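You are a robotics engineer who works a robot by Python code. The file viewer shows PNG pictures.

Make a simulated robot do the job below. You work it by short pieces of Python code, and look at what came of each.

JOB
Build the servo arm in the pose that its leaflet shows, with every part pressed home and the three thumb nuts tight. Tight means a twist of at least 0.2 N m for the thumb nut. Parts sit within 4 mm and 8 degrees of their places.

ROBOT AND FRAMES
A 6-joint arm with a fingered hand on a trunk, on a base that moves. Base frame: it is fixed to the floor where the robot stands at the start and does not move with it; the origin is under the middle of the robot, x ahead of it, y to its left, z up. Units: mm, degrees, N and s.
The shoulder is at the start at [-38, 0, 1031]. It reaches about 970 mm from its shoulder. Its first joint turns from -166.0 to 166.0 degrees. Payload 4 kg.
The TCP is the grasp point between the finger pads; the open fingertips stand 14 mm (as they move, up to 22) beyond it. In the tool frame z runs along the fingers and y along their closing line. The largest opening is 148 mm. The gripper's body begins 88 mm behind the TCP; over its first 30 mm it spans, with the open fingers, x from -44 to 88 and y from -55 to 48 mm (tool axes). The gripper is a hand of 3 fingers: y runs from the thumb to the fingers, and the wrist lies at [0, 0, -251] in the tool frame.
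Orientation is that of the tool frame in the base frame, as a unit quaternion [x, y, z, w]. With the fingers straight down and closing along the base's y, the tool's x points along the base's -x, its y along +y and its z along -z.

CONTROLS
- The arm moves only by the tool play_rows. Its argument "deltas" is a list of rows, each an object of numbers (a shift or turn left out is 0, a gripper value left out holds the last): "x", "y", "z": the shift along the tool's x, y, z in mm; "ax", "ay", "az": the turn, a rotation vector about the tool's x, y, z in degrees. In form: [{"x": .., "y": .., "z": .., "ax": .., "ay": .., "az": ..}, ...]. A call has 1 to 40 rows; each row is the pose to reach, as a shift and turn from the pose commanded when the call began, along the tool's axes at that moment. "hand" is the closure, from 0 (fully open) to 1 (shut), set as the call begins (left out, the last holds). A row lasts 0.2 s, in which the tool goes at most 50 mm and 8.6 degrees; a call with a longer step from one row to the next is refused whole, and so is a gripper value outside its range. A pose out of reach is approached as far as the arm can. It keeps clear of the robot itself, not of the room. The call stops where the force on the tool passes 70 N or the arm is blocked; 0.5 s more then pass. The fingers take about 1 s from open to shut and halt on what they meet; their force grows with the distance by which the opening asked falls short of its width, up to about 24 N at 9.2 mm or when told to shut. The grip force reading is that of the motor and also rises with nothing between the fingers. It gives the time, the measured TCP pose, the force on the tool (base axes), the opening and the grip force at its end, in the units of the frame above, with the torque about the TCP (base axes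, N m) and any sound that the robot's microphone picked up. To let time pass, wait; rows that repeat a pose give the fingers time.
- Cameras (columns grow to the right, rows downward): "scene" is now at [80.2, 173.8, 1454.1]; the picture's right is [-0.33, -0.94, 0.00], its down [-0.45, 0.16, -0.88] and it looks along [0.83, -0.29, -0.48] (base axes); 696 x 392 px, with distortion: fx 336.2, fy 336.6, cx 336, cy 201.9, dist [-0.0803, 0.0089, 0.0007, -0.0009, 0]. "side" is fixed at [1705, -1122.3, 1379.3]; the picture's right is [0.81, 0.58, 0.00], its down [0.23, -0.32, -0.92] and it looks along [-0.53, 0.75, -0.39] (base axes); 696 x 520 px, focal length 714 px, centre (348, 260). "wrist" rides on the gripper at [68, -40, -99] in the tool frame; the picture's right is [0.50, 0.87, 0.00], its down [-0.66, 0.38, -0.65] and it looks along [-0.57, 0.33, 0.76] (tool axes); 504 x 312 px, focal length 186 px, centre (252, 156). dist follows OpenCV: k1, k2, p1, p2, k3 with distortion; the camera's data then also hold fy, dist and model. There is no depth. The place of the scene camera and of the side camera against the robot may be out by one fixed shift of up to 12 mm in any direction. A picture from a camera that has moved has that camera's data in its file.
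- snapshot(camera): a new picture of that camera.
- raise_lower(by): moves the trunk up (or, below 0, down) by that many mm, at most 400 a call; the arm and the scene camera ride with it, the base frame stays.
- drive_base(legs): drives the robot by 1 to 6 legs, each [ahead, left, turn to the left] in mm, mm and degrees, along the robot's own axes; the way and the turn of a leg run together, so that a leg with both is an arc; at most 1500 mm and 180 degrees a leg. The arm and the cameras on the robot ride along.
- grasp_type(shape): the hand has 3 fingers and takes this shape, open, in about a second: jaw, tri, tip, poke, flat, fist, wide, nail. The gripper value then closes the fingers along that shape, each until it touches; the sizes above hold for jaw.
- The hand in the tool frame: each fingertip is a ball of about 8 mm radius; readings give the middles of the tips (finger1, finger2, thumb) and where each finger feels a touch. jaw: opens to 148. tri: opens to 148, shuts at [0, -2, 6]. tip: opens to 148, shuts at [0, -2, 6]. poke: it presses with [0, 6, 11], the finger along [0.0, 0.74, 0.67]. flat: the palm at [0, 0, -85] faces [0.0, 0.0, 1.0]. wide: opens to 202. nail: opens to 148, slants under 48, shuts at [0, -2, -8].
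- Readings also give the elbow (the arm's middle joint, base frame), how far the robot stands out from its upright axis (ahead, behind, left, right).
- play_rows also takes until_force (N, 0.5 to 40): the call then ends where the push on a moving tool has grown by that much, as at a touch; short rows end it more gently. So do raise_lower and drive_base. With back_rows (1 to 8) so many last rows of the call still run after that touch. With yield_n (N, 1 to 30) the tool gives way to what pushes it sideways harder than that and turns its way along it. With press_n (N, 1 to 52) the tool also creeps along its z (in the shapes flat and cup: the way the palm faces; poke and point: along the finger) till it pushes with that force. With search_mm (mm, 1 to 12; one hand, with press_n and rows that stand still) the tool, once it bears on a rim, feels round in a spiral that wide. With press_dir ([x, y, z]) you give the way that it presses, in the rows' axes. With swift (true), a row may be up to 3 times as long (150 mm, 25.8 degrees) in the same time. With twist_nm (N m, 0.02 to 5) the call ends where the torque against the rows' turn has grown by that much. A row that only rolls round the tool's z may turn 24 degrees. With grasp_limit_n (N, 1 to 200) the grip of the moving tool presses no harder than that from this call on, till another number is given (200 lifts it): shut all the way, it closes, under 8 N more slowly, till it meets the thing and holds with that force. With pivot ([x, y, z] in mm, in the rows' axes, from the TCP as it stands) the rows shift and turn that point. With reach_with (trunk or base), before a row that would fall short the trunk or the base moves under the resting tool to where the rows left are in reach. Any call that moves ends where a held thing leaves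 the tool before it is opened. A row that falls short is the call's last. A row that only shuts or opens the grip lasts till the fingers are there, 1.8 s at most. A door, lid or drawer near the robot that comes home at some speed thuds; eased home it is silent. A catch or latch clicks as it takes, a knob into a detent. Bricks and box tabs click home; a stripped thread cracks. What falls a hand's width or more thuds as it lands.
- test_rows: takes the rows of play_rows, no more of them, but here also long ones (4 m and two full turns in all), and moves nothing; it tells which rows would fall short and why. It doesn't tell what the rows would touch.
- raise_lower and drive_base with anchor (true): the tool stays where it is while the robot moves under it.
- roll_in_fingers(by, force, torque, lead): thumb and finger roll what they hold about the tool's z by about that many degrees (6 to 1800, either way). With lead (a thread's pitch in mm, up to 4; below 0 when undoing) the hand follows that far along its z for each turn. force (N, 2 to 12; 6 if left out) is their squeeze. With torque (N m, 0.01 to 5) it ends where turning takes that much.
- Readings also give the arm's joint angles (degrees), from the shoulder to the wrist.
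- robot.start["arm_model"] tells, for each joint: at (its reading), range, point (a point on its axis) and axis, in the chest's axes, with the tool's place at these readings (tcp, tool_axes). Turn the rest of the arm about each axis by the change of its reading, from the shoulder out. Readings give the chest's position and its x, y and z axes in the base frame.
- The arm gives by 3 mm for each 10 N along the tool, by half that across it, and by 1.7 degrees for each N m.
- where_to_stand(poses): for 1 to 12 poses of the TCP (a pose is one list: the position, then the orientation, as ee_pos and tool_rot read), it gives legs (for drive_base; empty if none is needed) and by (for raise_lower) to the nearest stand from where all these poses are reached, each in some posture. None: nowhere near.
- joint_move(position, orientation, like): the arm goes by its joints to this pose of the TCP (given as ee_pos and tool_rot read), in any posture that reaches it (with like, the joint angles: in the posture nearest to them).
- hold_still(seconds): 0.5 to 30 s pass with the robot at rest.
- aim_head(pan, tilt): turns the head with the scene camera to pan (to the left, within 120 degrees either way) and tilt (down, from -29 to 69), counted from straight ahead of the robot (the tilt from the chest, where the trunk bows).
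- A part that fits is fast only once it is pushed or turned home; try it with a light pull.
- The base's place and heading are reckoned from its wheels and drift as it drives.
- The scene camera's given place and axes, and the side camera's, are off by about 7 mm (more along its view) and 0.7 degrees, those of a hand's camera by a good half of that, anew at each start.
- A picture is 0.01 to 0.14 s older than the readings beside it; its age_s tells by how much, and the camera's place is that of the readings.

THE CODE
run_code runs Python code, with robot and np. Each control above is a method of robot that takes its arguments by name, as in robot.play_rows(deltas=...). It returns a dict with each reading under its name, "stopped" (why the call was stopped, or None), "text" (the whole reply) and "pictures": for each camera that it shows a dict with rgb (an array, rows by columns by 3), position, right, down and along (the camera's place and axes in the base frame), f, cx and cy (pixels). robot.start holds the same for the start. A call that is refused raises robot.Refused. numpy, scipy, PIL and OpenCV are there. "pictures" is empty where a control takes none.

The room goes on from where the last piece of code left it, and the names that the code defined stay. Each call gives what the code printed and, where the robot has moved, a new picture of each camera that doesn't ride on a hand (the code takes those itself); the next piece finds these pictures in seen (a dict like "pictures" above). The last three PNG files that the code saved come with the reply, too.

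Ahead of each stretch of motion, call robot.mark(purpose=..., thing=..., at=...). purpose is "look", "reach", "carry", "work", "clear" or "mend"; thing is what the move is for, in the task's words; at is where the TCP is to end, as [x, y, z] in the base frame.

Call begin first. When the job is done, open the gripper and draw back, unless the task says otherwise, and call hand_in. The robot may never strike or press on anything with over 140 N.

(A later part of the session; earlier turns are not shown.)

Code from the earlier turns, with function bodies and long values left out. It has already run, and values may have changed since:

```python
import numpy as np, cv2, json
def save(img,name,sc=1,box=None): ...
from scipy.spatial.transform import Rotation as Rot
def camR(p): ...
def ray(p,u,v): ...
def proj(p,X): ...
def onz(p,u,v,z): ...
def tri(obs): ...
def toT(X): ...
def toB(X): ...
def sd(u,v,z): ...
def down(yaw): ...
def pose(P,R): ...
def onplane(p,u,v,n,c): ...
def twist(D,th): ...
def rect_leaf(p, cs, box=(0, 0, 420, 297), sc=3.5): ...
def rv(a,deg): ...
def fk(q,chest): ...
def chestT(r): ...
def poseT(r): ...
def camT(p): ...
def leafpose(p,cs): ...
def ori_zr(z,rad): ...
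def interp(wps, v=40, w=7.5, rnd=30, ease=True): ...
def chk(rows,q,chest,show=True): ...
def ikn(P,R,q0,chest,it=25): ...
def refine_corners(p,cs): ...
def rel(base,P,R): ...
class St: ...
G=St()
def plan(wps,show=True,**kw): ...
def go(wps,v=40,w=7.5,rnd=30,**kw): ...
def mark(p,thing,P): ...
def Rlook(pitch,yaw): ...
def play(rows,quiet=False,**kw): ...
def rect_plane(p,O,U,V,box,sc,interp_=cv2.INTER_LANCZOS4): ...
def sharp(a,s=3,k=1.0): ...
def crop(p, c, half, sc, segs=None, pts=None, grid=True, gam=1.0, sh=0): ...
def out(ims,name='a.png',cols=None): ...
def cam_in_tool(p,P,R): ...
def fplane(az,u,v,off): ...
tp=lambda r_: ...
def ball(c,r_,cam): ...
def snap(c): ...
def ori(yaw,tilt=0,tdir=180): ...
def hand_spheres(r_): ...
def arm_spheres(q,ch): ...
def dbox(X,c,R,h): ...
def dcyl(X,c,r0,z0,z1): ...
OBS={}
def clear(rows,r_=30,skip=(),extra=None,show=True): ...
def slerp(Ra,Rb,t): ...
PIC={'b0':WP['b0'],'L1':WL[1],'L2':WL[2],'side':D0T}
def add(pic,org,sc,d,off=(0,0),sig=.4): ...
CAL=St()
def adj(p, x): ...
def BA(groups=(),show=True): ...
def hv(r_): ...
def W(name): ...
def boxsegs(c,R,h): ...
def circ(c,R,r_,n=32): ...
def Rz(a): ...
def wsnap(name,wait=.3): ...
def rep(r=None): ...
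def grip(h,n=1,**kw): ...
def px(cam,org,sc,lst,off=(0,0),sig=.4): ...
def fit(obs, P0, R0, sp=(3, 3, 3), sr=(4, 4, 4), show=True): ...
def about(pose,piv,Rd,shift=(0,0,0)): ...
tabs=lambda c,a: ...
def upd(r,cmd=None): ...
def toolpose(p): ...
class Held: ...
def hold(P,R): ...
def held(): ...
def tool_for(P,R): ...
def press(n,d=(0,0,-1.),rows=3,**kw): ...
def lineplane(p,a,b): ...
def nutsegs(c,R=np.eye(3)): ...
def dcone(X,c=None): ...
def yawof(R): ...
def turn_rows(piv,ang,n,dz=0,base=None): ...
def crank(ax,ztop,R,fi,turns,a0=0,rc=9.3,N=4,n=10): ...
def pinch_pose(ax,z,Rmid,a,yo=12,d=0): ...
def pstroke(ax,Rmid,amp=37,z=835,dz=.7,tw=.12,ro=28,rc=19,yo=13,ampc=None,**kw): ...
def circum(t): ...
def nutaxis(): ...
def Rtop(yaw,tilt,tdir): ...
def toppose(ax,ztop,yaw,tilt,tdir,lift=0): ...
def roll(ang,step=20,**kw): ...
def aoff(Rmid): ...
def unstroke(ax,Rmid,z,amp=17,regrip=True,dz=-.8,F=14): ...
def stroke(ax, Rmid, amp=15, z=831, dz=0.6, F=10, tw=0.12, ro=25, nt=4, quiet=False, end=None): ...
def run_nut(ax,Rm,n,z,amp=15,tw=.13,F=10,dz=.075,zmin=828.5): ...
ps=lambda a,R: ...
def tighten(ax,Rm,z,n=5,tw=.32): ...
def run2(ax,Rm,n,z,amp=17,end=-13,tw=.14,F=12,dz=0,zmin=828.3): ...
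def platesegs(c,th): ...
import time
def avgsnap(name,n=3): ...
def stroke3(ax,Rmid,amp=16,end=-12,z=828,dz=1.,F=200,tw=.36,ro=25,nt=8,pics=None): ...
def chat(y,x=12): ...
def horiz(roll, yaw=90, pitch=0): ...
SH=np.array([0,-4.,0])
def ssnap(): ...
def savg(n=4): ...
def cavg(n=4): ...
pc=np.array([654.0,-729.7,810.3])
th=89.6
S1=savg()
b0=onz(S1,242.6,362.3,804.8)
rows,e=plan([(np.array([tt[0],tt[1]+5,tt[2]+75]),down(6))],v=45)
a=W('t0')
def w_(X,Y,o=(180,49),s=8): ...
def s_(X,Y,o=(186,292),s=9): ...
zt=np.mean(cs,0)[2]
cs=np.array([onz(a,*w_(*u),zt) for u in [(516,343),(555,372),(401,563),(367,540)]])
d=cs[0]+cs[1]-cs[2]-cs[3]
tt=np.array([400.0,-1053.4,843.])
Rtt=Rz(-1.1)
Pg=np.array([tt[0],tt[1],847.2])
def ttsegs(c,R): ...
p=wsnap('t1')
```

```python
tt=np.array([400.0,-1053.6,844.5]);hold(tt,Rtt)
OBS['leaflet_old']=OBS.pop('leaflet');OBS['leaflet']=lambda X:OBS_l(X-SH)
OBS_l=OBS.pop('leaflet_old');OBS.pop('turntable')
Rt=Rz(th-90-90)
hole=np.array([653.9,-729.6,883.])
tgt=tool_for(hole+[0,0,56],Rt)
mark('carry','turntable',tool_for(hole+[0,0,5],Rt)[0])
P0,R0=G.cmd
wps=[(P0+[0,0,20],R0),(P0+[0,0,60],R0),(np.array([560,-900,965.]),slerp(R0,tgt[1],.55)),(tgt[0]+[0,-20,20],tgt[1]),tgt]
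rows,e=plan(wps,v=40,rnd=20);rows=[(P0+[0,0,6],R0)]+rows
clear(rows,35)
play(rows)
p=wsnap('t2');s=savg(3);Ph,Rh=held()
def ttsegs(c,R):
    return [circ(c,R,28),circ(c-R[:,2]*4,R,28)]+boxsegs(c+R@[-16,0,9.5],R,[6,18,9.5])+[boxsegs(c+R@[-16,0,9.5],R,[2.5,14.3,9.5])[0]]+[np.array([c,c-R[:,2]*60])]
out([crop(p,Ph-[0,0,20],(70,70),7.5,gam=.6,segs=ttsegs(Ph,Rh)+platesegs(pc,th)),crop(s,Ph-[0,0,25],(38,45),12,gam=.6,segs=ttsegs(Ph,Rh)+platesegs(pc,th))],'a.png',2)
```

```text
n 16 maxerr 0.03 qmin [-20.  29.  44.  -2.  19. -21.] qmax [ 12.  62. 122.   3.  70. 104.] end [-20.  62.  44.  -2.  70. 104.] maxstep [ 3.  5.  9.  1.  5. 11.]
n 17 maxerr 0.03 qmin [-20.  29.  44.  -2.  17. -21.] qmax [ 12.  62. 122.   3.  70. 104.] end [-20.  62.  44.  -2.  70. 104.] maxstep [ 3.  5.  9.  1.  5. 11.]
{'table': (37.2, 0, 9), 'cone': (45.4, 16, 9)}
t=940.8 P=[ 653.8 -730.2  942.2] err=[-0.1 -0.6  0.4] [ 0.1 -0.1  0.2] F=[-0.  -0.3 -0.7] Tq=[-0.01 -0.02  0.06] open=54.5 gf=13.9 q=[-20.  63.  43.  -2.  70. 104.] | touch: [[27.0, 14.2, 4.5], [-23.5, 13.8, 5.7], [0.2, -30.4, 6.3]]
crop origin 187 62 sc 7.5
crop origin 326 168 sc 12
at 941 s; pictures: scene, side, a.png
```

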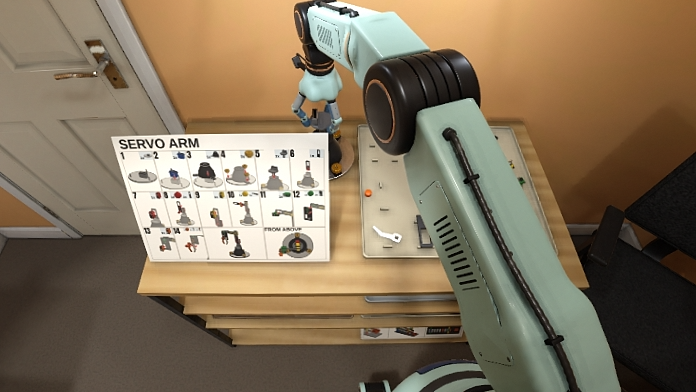

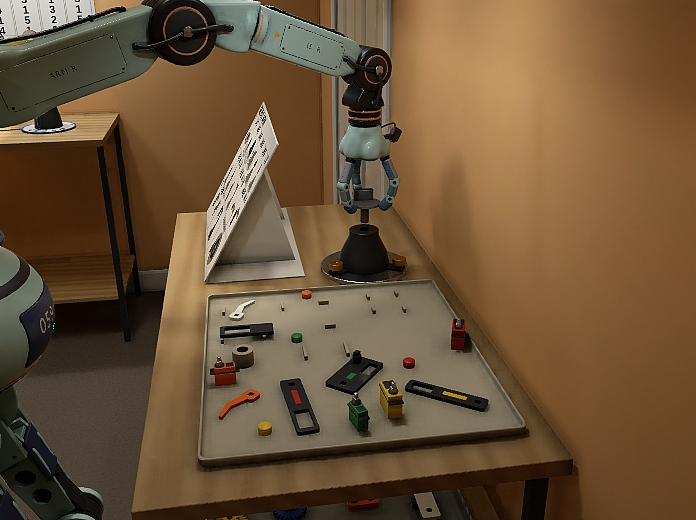

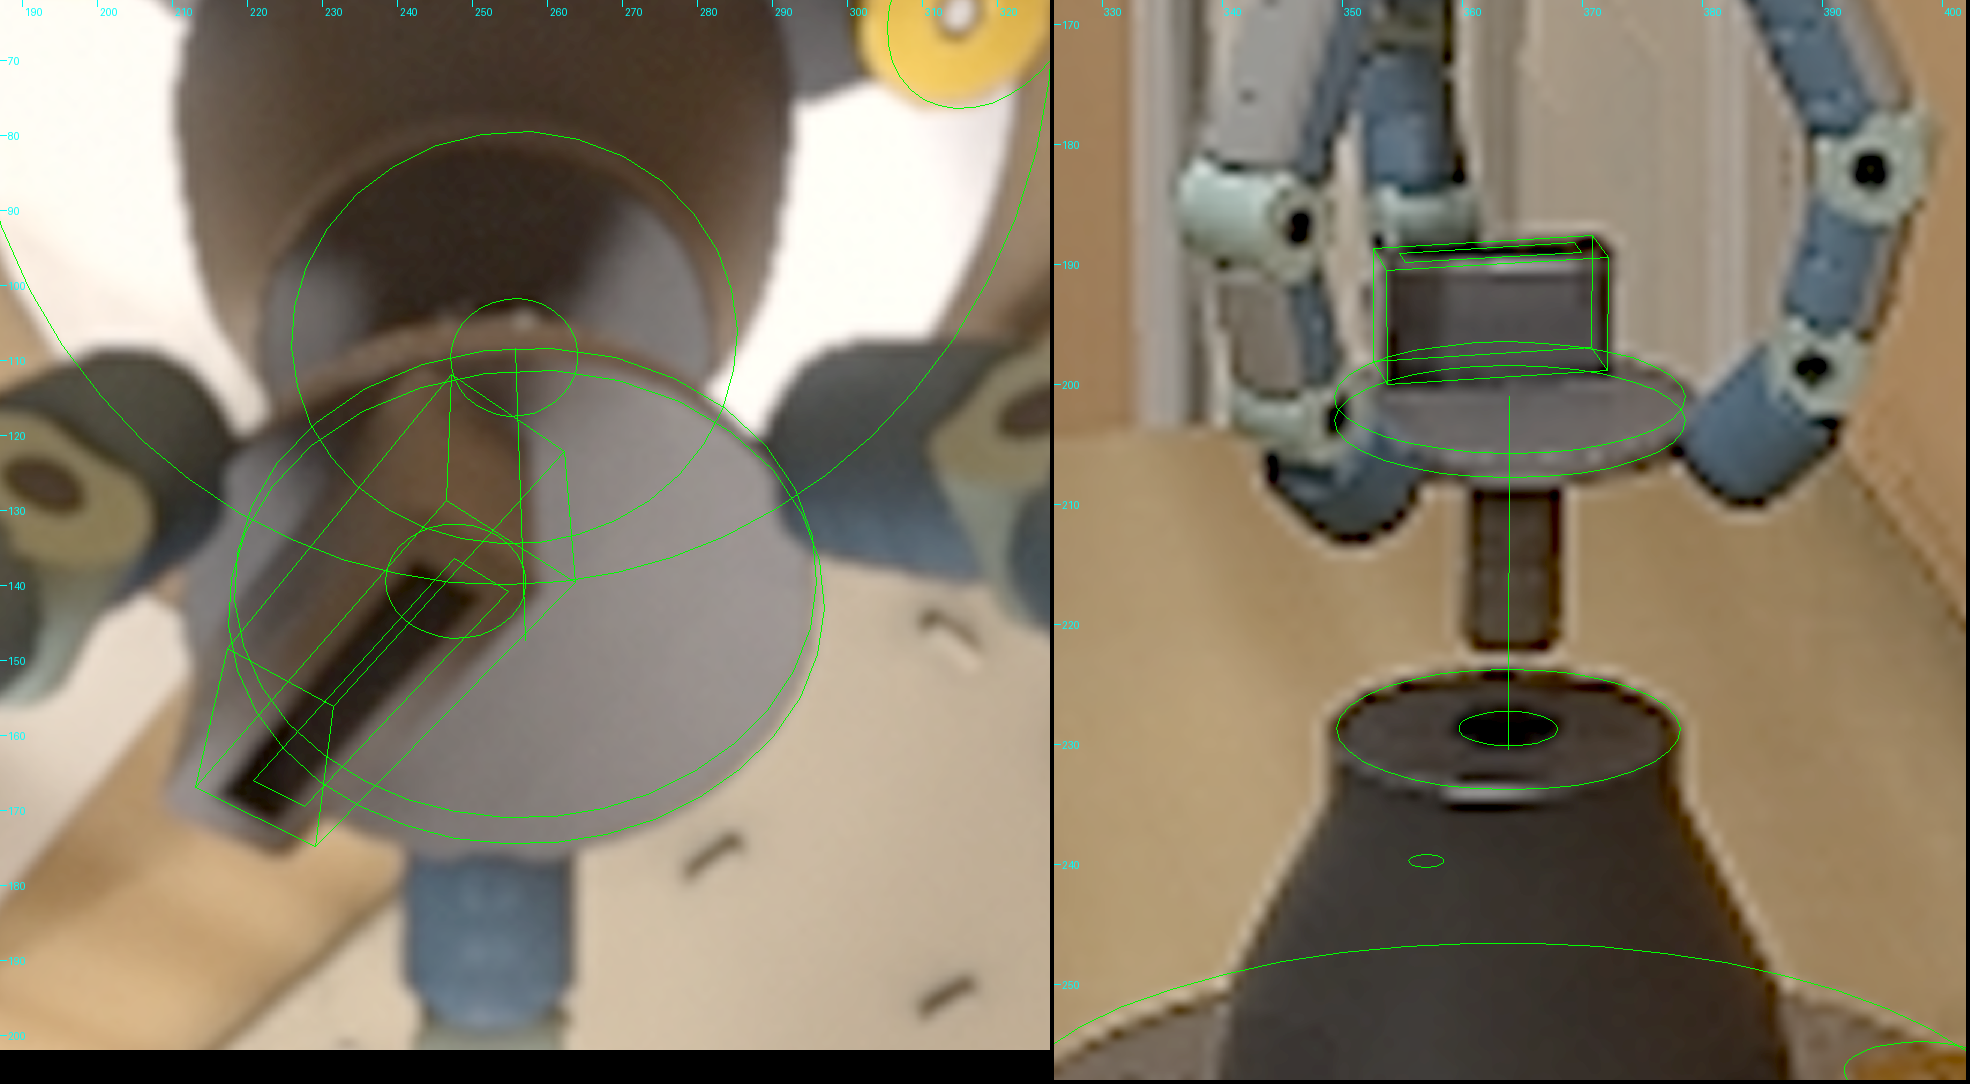

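```python
for n in ['n3a','n3c','n3g','r0','r1','t0','t1','t2']:
    q=PIC[n];print(n,(q['R'].T@(q['position']-q['P'])).round(2),(q['R'].T@q['right']).round(4),(q['R'].T@q['along']).round(4))
for i in range(3):
    q=snap('wrist');print((q['R'].T@(q['position']-q['P'])).round(2),q['position'].round(2),q.get('age_s'))
p=wsnap('t3')
out([crop(p,Ph-[0,0,20],(70,70),7.5,gam=.6,segs=ttsegs(Ph,Rh)+platesegs(pc,th))],'a.png',2)
```

```text
n3a [  68.9   -39.99 -100.18] [0.5  0.87 0.  ] [-0.56  0.33  0.76]
n3c [  69.33  -40.05 -101.23] [0.5  0.87 0.  ] [-0.56  0.33  0.76]
n3g [  68.71  -39.68 -100.78] [ 0.5   0.87 -0.  ] [-0.57  0.33  0.76]
r0 [ 68.97 -40.31 -99.51] [0.5  0.87 0.  ] [-0.57  0.33  0.76]
r1 [ 68.79 -40.66 -99.47] [0.5  0.87 0.  ] [-0.57  0.33  0.76]
t0 [ 69.59 -40.12 -99.19] [ 0.5   0.87 -0.  ] [-0.57  0.33  0.76]
t1 [ 68.2  -39.81 -99.43] [ 0.5   0.87 -0.  ] [-0.57  0.33  0.76]
t2 [  67.72  -42.29 -100.55] [ 0.5   0.87 -0.  ] [-0.57  0.33  0.76]
[  67.72  -42.29 -100.55] [ 716.28 -680.6  1042.8 ] 0.049
[  67.72  -42.29 -100.55] [ 716.28 -680.6  1042.8 ] 0.049
[  67.72  -42.29 -100.55] [ 716.28 -680.6  1042.8 ] 0.049
crop origin 187 62 sc 7.5
at 941 s; pictures: a.png
```

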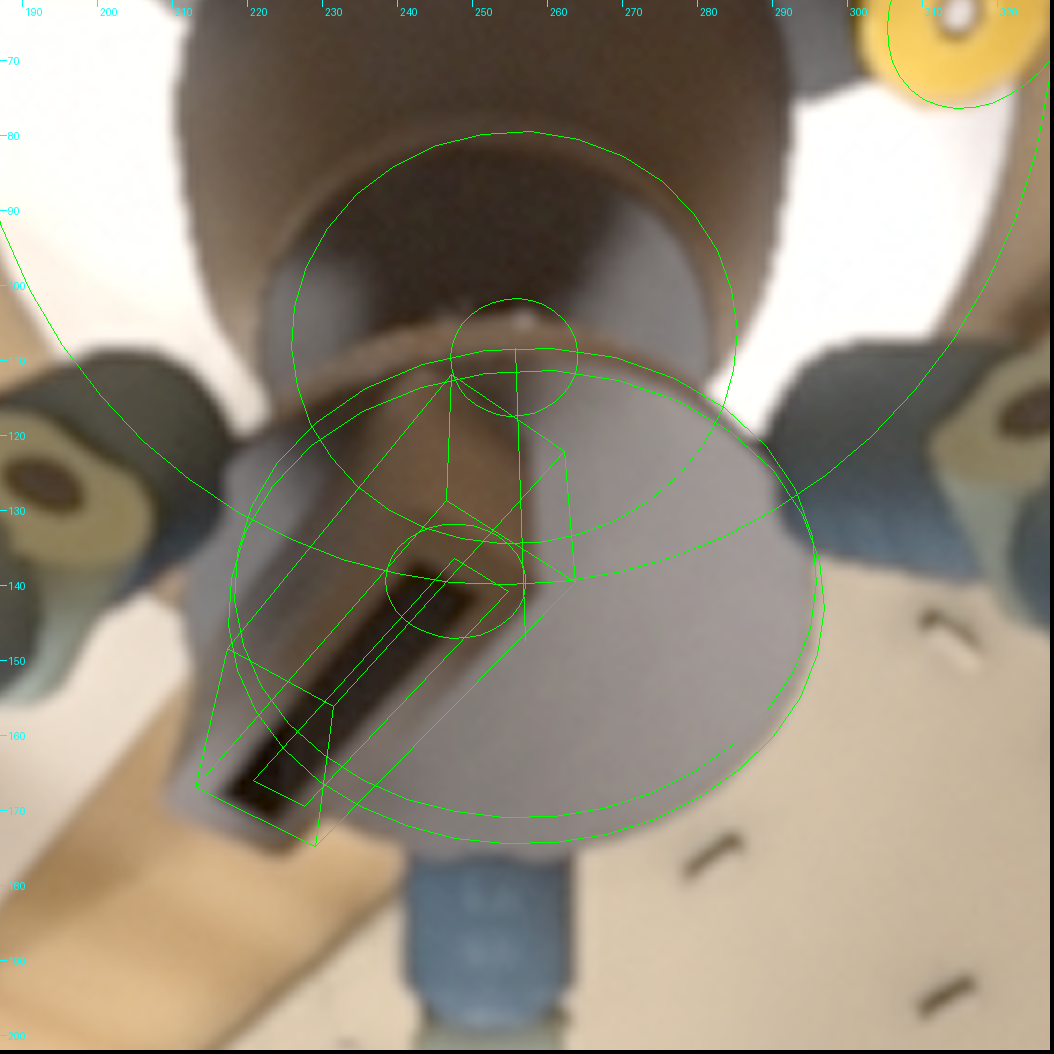

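```python
D=np.array([q['R'].T@(q['position']-q['P']) for n,q in PIC.items() if n!='side' and 'P' in q]);D=D[np.linalg.norm(D-[68,-40,-99],axis=1)<5]
print(len(D),D.mean(0),D.std(0));MNT=np.median(D,0)
Rm_=np.mean([q['R'].T@camR(q) for n,q in PIC.items() if n!='side' and 'P' in q],0);U,_,Vt=np.linalg.svd(Rm_);MNR=U@Vt
print(np.array([np.degrees(Rot.from_matrix((q['R'].T@camR(q))@MNR.T).as_rotvec()) for n,q in PIC.items() if n!='side' and 'P' in q]).std(0))
def fixcam(q):
    q=dict(q);q['rep']=q['position'];q['position']=q['P']+q['R']@MNT;q['right'],q['down'],q['along']=(q['R']@MNR).T;return q
def W(name): return adj(fixcam(PIC[name]),CAL.w)
def wsnap(name,wait=.15,n=1):
    time.sleep(wait);ps=[snap('wrist') for i in range(n)];PIC[name]=ps[-1]
    if n>1:PIC[name]['rgb']=np.mean([q['rgb'] for q in ps],0).round().astype(np.uint8)
    return W(name)
def ttsegs(c,R):
    return [circ(c,R,30),circ(c-R[:,2]*4,R,30)]+boxsegs(c+R@[-16.3,0,10],R,[6.5,18.5,10])+[boxsegs(c+R@[-16.3,0,10],R,[2.5,14.5,10])[0]]+[np.array([c,c-R[:,2]*36])]
p=W('t3');Ph,Rh=held();Ph=Ph-[0,0,1]
out([crop(p,(262,115),(68,70),13,gam=.6,segs=ttsegs(Ph,Rh)+platesegs(pc,th))],'a.png',2)
```

```text
55 [  68.65  -39.92 -100.09] [1.05 1.07 0.81]
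[0.09 0.08 0.09]
crop origin 194 45 sc 13
at 941 s; pictures: a.png
```

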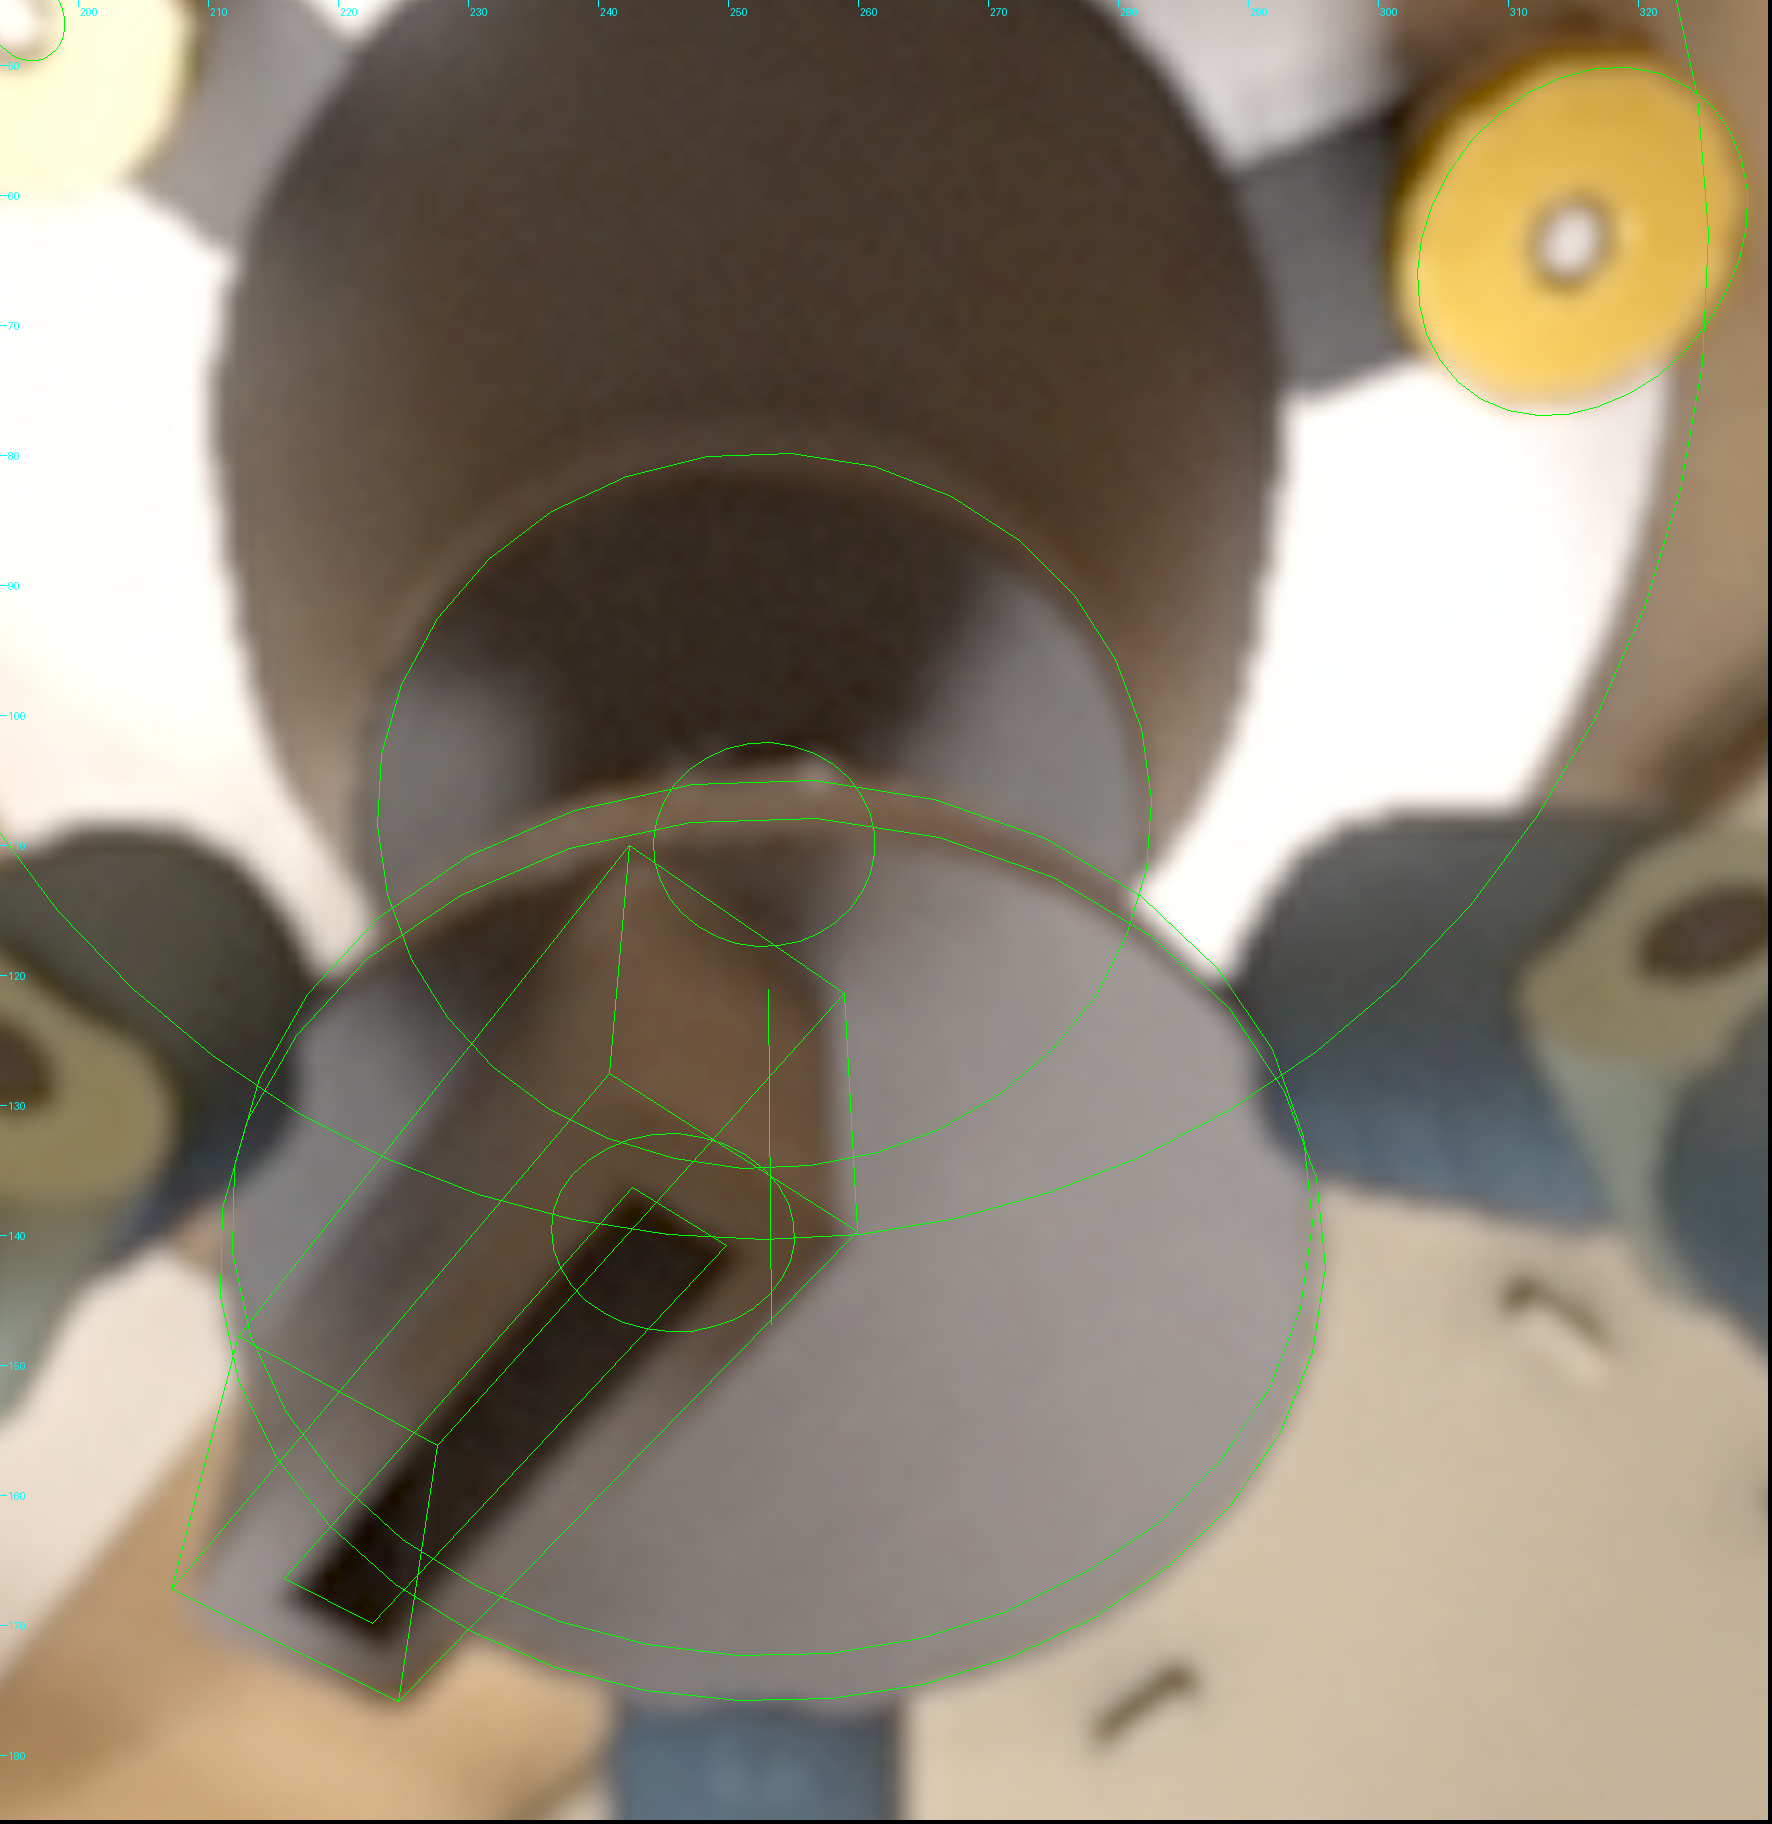

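```python
G.hP=G.hP+G.R.T@np.array([0,0,-1.])
hole=np.array([652.9,-728.9,882.6])
t1=tool_for(hole+[0,0,42],Rt);t2=tool_for(hole+[0,0,5],Rt)
rows=interp([G.cmd,t1],v=7,ease=False)+interp([t1,t2],v=3,ease=False)
r=play(rows,until_force=4);print(held()[0])
```

```text
t=944.5 P=[ 651.8 -727.9  897. ] err=[0. 0. 0.] [0. 0. 0.] F=[-2.1 -0.5 -0.3] Tq=[-0.04  0.03 -0.01] open=49.0 gf=13.9 q=[-20.  66.  44.  -2.  66. 104.] | touch: [[25.7, 17.0, 5.1], [-23.9, 13.2, 4.9], [0.6, -29.0, 5.3]] | stopped in row 15: the force on the tool changed by as much as was asked; the commanded pose now lies on the row's line, as far along as the tool got
[ 651.8  -727.83  893.2 ]
at 944 s; pictures: scene, side
```

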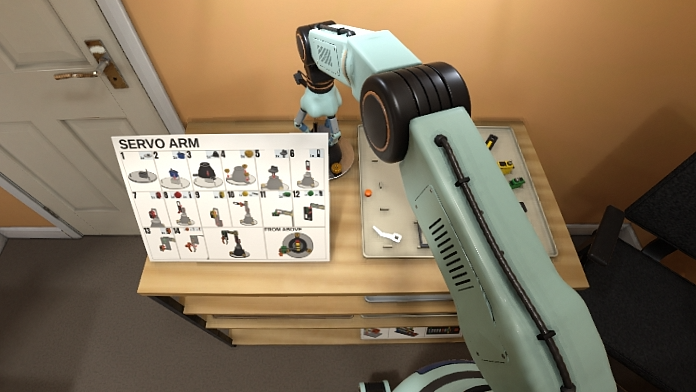

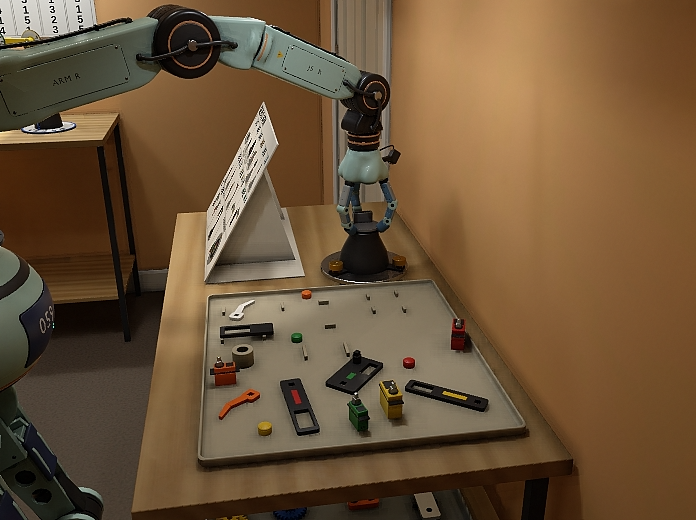

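```python
print(G.r['fingertips'])
p=wsnap('t4');s=savg(3);Ph,Rh=held()
out([crop(p,Ph-[0,0,10],(70,60),7.5,gam=.6,segs=ttsegs(Ph,Rh)),crop(s,Ph-[0,0,5],(38,38),12,gam=.6,segs=ttsegs(Ph,Rh))],'a.png',2)
```

```text
[[28.2, 18.1, 4.6], [-25.6, 14.1, 4.9], [0.2, -31.2, 5.2]]
crop origin 183 79 sc 7.5
crop origin 325 188 sc 12
at 944 s; pictures: a.png
```

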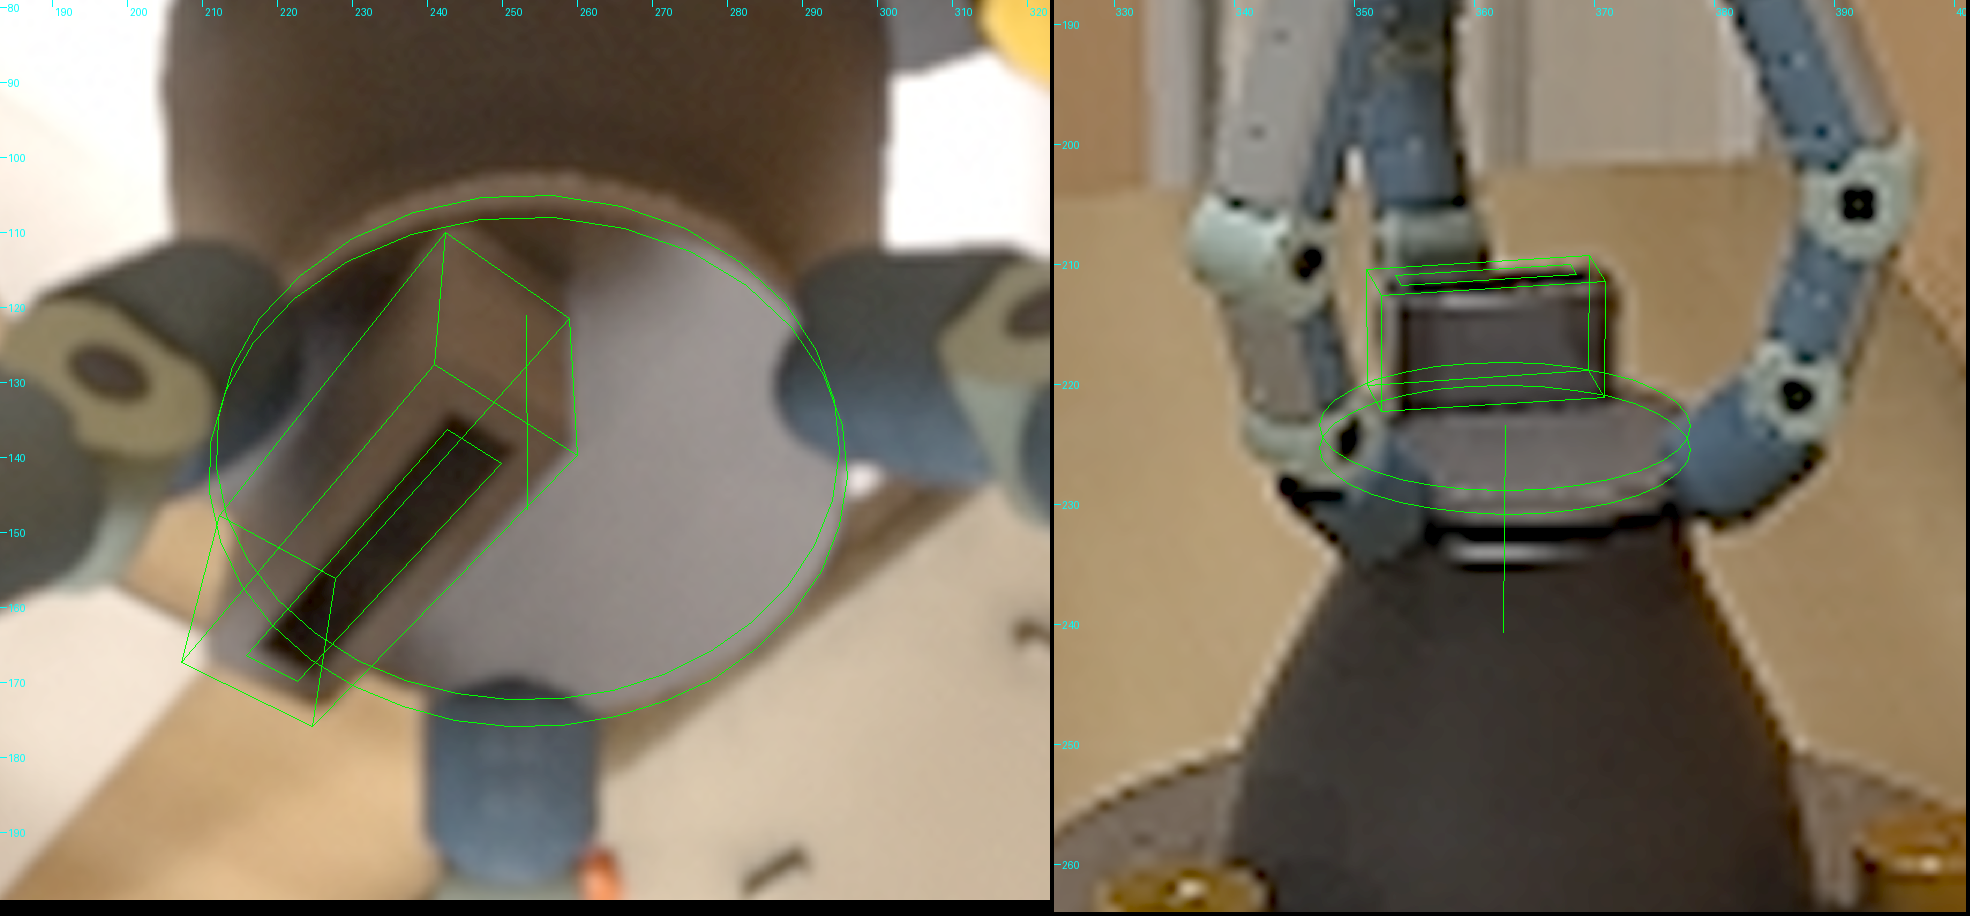

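```python
mark('work','turntable',[653,-729,891])
G.cmd=(G.cmd[0]+[.8,-.5,0],G.cmd[1])
for i,n in enumerate((3,5,8,12,16,20)):
    r=press(n,rows=3,**(dict(hand=hv(30)) if i==0 else {}))
    if 'heard' in r['text'] or r['stopped']:break
print(r['fingertips'])
p=wsnap('t5');s=savg(3);Ph=np.array([653,-729,887.5]);Rh=Rt
out([crop(p,Ph-[0,0,10],(70,60),7.5,gam=.6,segs=ttsegs(Ph,Rh)),crop(s,Ph-[0,0,5],(38,38),12,gam=.6,segs=ttsegs(Ph,Rh))],'a.png',2)
```

```text
t=946.2 P=[ 652.4 -727.1  900.5] err=[0. 0. 0.] [0. 0. 0.] F=[ 0.1 -0.1  4. ] Tq=[-0.07 -0.18 -0.04] open=45.1 gf=4.0 q=[-20.  65.  45.  -2.  65. 104.] | mean force: [1.64, -0.6, 5.54] | touch: [[26.9, 16.3, 10.1], [-23.2, 15.2, 12.6], [2.5, -30.2, 13.4]] | heard: snap
[[25.1, 15.8, 3.9], [-22.9, 11.7, 5.5], [0.4, -28.7, 5.4]]
crop origin 185 73 sc 7.5
crop origin 325 191 sc 12
at 946 s; pictures: scene, side, a.png
```

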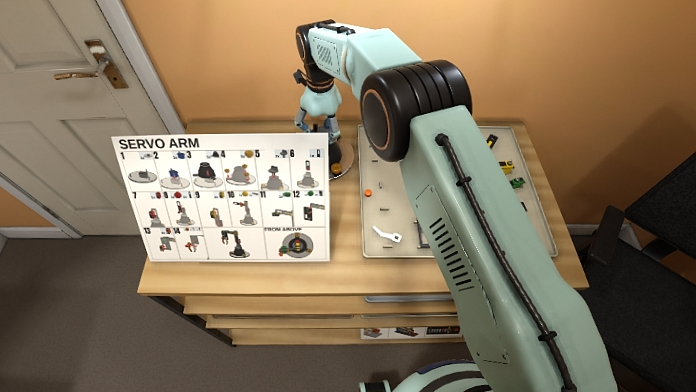

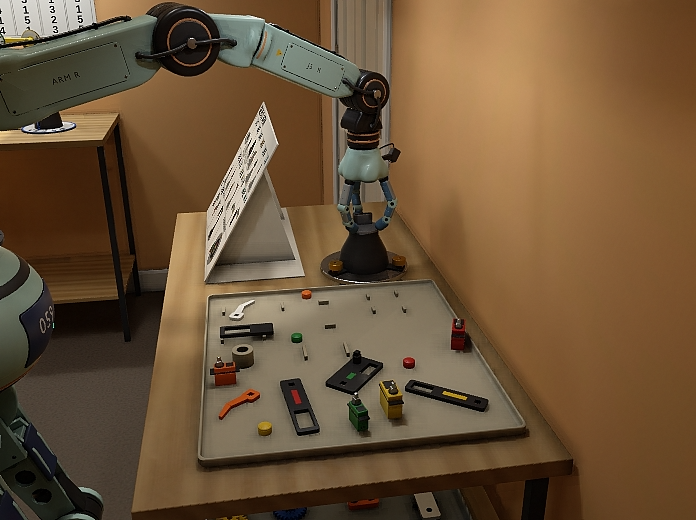

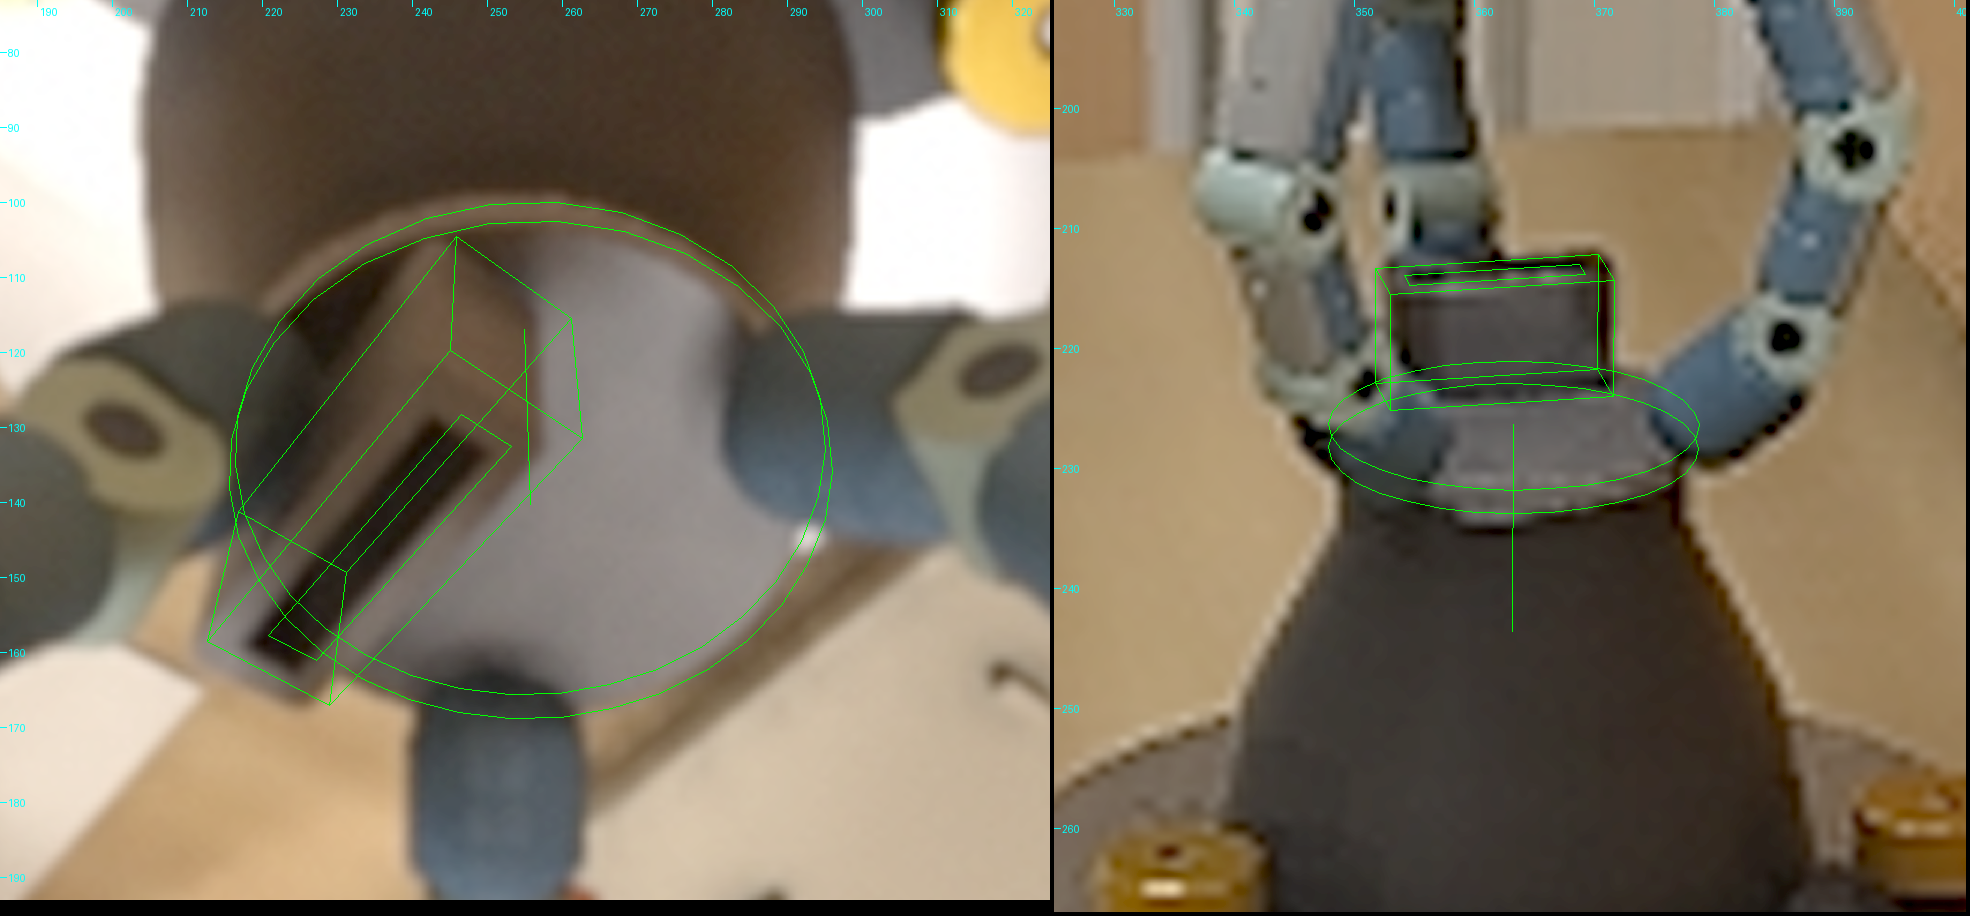

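```python
mark('clear','turntable',[653,-735,955])
P0,R0=G.cmd
play([(P0+[0,0,2],R0),(P0+[0,0,14],R0),(P0+[0,0,36],R0),(P0+[0,-3,52],R0)],hand=hv(36))
p5=wsnap('t6',wait=0)
OBS['tt']=lambda X:dcyl(X,np.array([652.5,-728.3]),30,883,908)
mark('reach','bracket',[386.5,-970,819.5])
rows,e=plan([(np.array([600,-830,955.]),down(-62)),(np.array([390,-970,875.]),down(0))],v=45)
clear(rows,34)
play(rows,hand=hv(34))
p=wsnap('k3',n=2)
Ph=np.array([652.5,-728.3,887.5])
out([crop(p5,Ph,(50,50),8,gam=.6,segs=ttsegs(Ph,Rt)),crop(p,[405,-970,812],(72,60),8,gam=.7)],'a.png',2)
```

```text
t=947.5 P=[ 652.2 -729.6  950.9] err=[-0.2  0.5 -1.6] [-0.1  0.5 -0. ] F=[-0.6 -0.3  0.8] Tq=[-0.   -0.03  0.  ] open=54.9 gf=0.0 q=[-20.  62.  44.  -2.  71. 104.]
n 13 maxerr 0.04 qmin [-19.  32.  52.  -2.  18.  -1.] qmax [  0.  57. 126.   0.  66.  99.] end [  0.  32. 126.   0.  18.  -1.] maxstep [ 2.  5. 10.  0.  5.  9.]
n 13 maxerr 0.04 qmin [-19.  32.  52.  -2.  18.  -1.] qmax [  0.  57. 126.   0.  66.  99.] end [  0.  32. 126.   0.  18.  -1.] maxstep [ 2.  5. 10.  0.  5.  9.]
{'table': (59.0, 12, 9), 'cone': (55.5, 0, 31), 'leaflet': (45.7, 6, 37), 'tt': (30.3, 0, 31)}
t=950.6 P=[ 389.3 -970.7  875.4] err=[-0.7 -0.7  0.4] [-0.   0.4  0. ] F=[-0.4 -0.2  0.3] Tq=[-0.   -0.01 -0.02] open=52.4 gf=0.0 q=[  0.  32. 126.   0.  18.  -2.]
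crop origin 202 58 sc 8
crop origin 195 56 sc 8
at 951 s; pictures: scene, side, a.png
```

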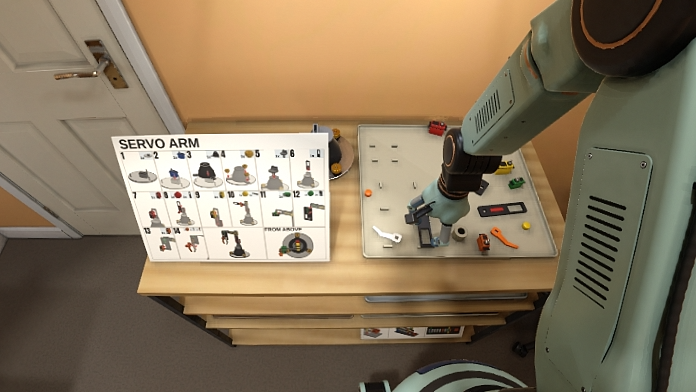

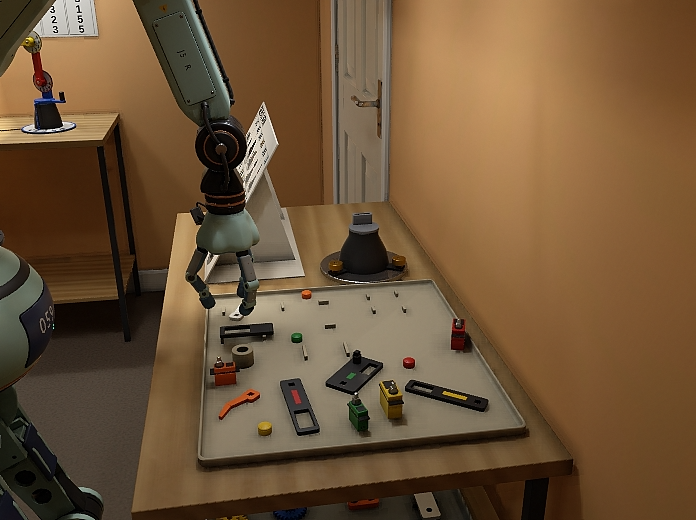

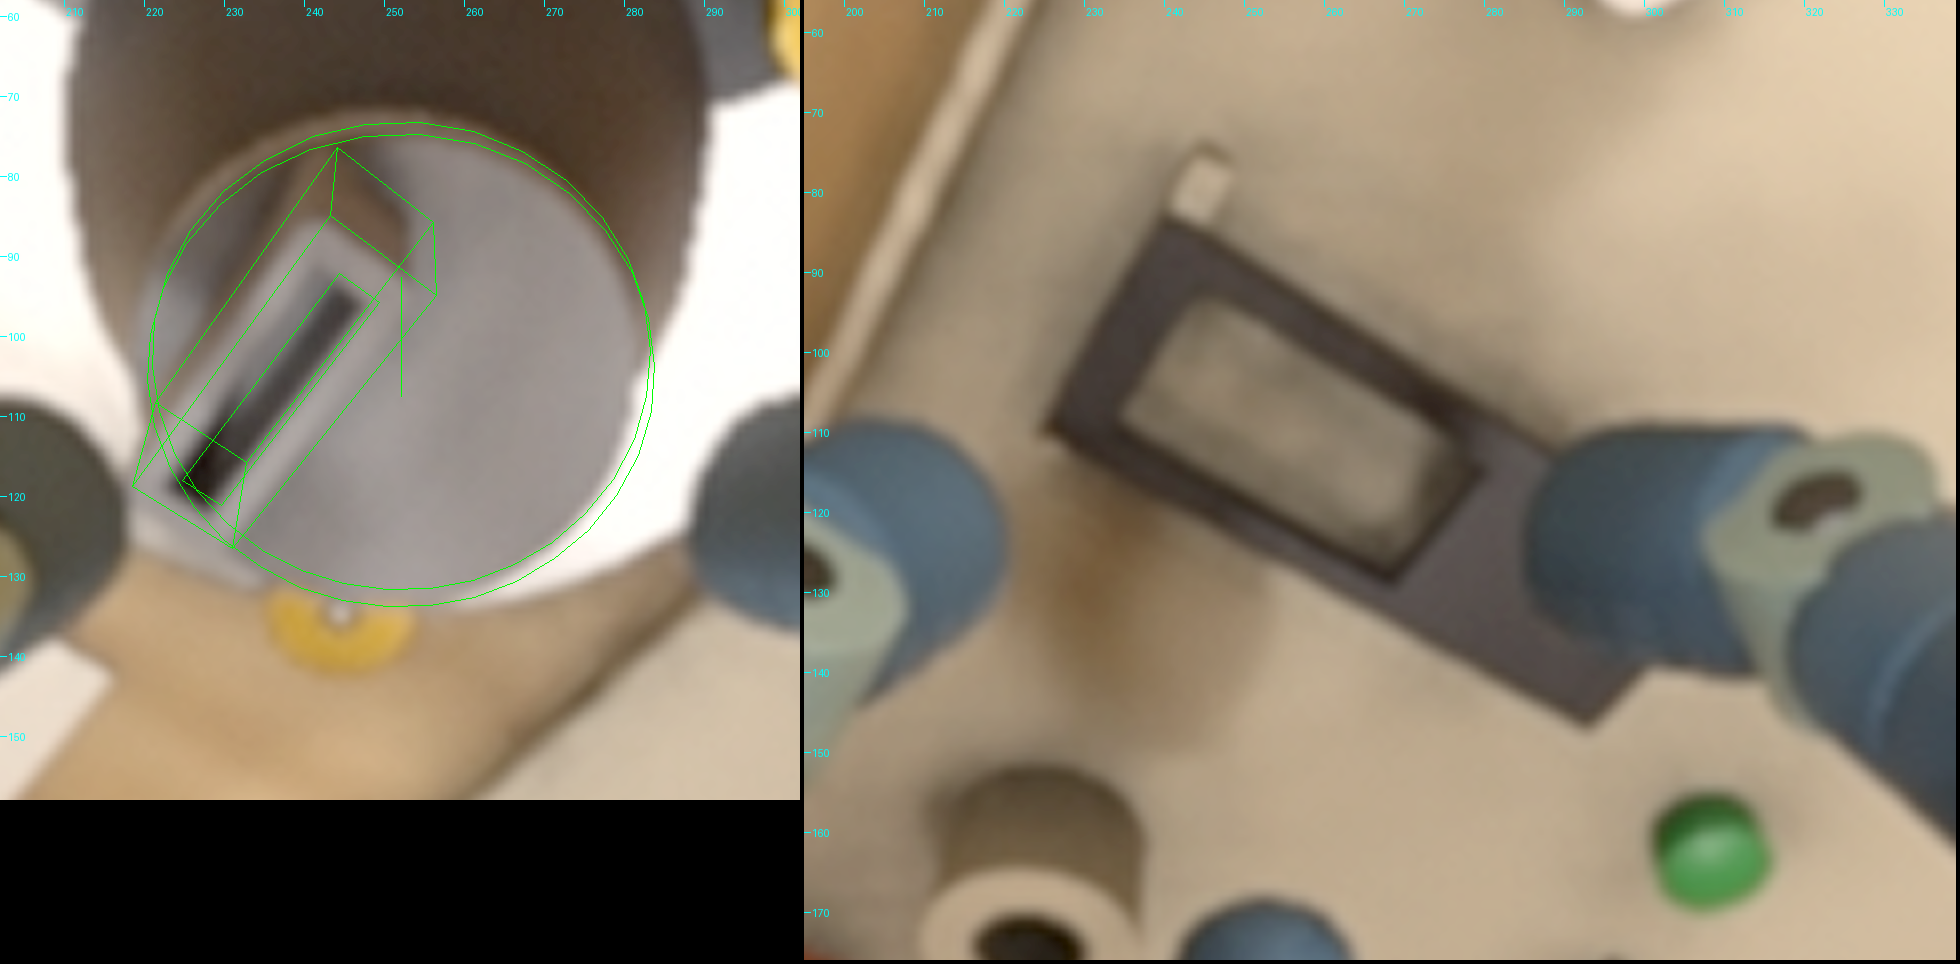

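```python
a=W('k3');w_=lambda X,Y:(195+(X-804)/8,56+Y/8)
for n,u,z in [('top+',(1164,228),814.7),('top-',(1047,428),814.7),('foot-',(1588,728),814.7),('w1',(1205,290),814.7),('w2',(1484,470),814.7),('w3',(1392,587),814.7),('w4',(1108,425),814.7),('rest a',(1200,152),809.8),('rest b',(1232,172),809.8),('rest c',(1170,205),809.8),('rim',(900,220),812),('rim in',(925,235),805)]:
    print(n,onz(a,*w_(*u),z).round(1))
def brsegs(c,R):
    # c: middle of the top end, on the mid-plane; x toward the foot
    return boxsegs(c+R@[42,0,0],R,[42,14.2,2.3])+[boxsegs(c+R@[28,0,0],R,[20.6,10.4,2.3])[0]]
cb=np.array([369.5,-970,812.4]);Rb=Rz(-1)
s=savg(3)
out([crop(a,[405,-970,812],(50,45),10,gam=.6,segs=brsegs(cb,Rb)),crop(s,[410,-970,812],(38,22),12,gam=.6,segs=brsegs(cb,Rb))],'a.png',2)
```

```text
top+ [ 367.1 -955.9  814.7]
top- [ 366.3 -983.6  814.7]
foot- [ 449.3 -986.1  814.7]
w1 [ 374.3 -959.6  814.7]
w2 [ 413.9 -961.7  814.7]
w3 [ 413.6 -981.   814.7]
w4 [ 372.3 -979.6  814.7]
rest a [ 367.2 -948.5  809.8]
rest b [ 371.2 -948.5  809.8]
rest c [ 367.1 -955.1  809.8]
rim [ 342.3 -970.8  812. ]
rim in [ 345.1 -973.9  805. ]
crop origin 217 71 sc 10
crop origin 208 309 sc 12
at 951 s; pictures: a.png
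```

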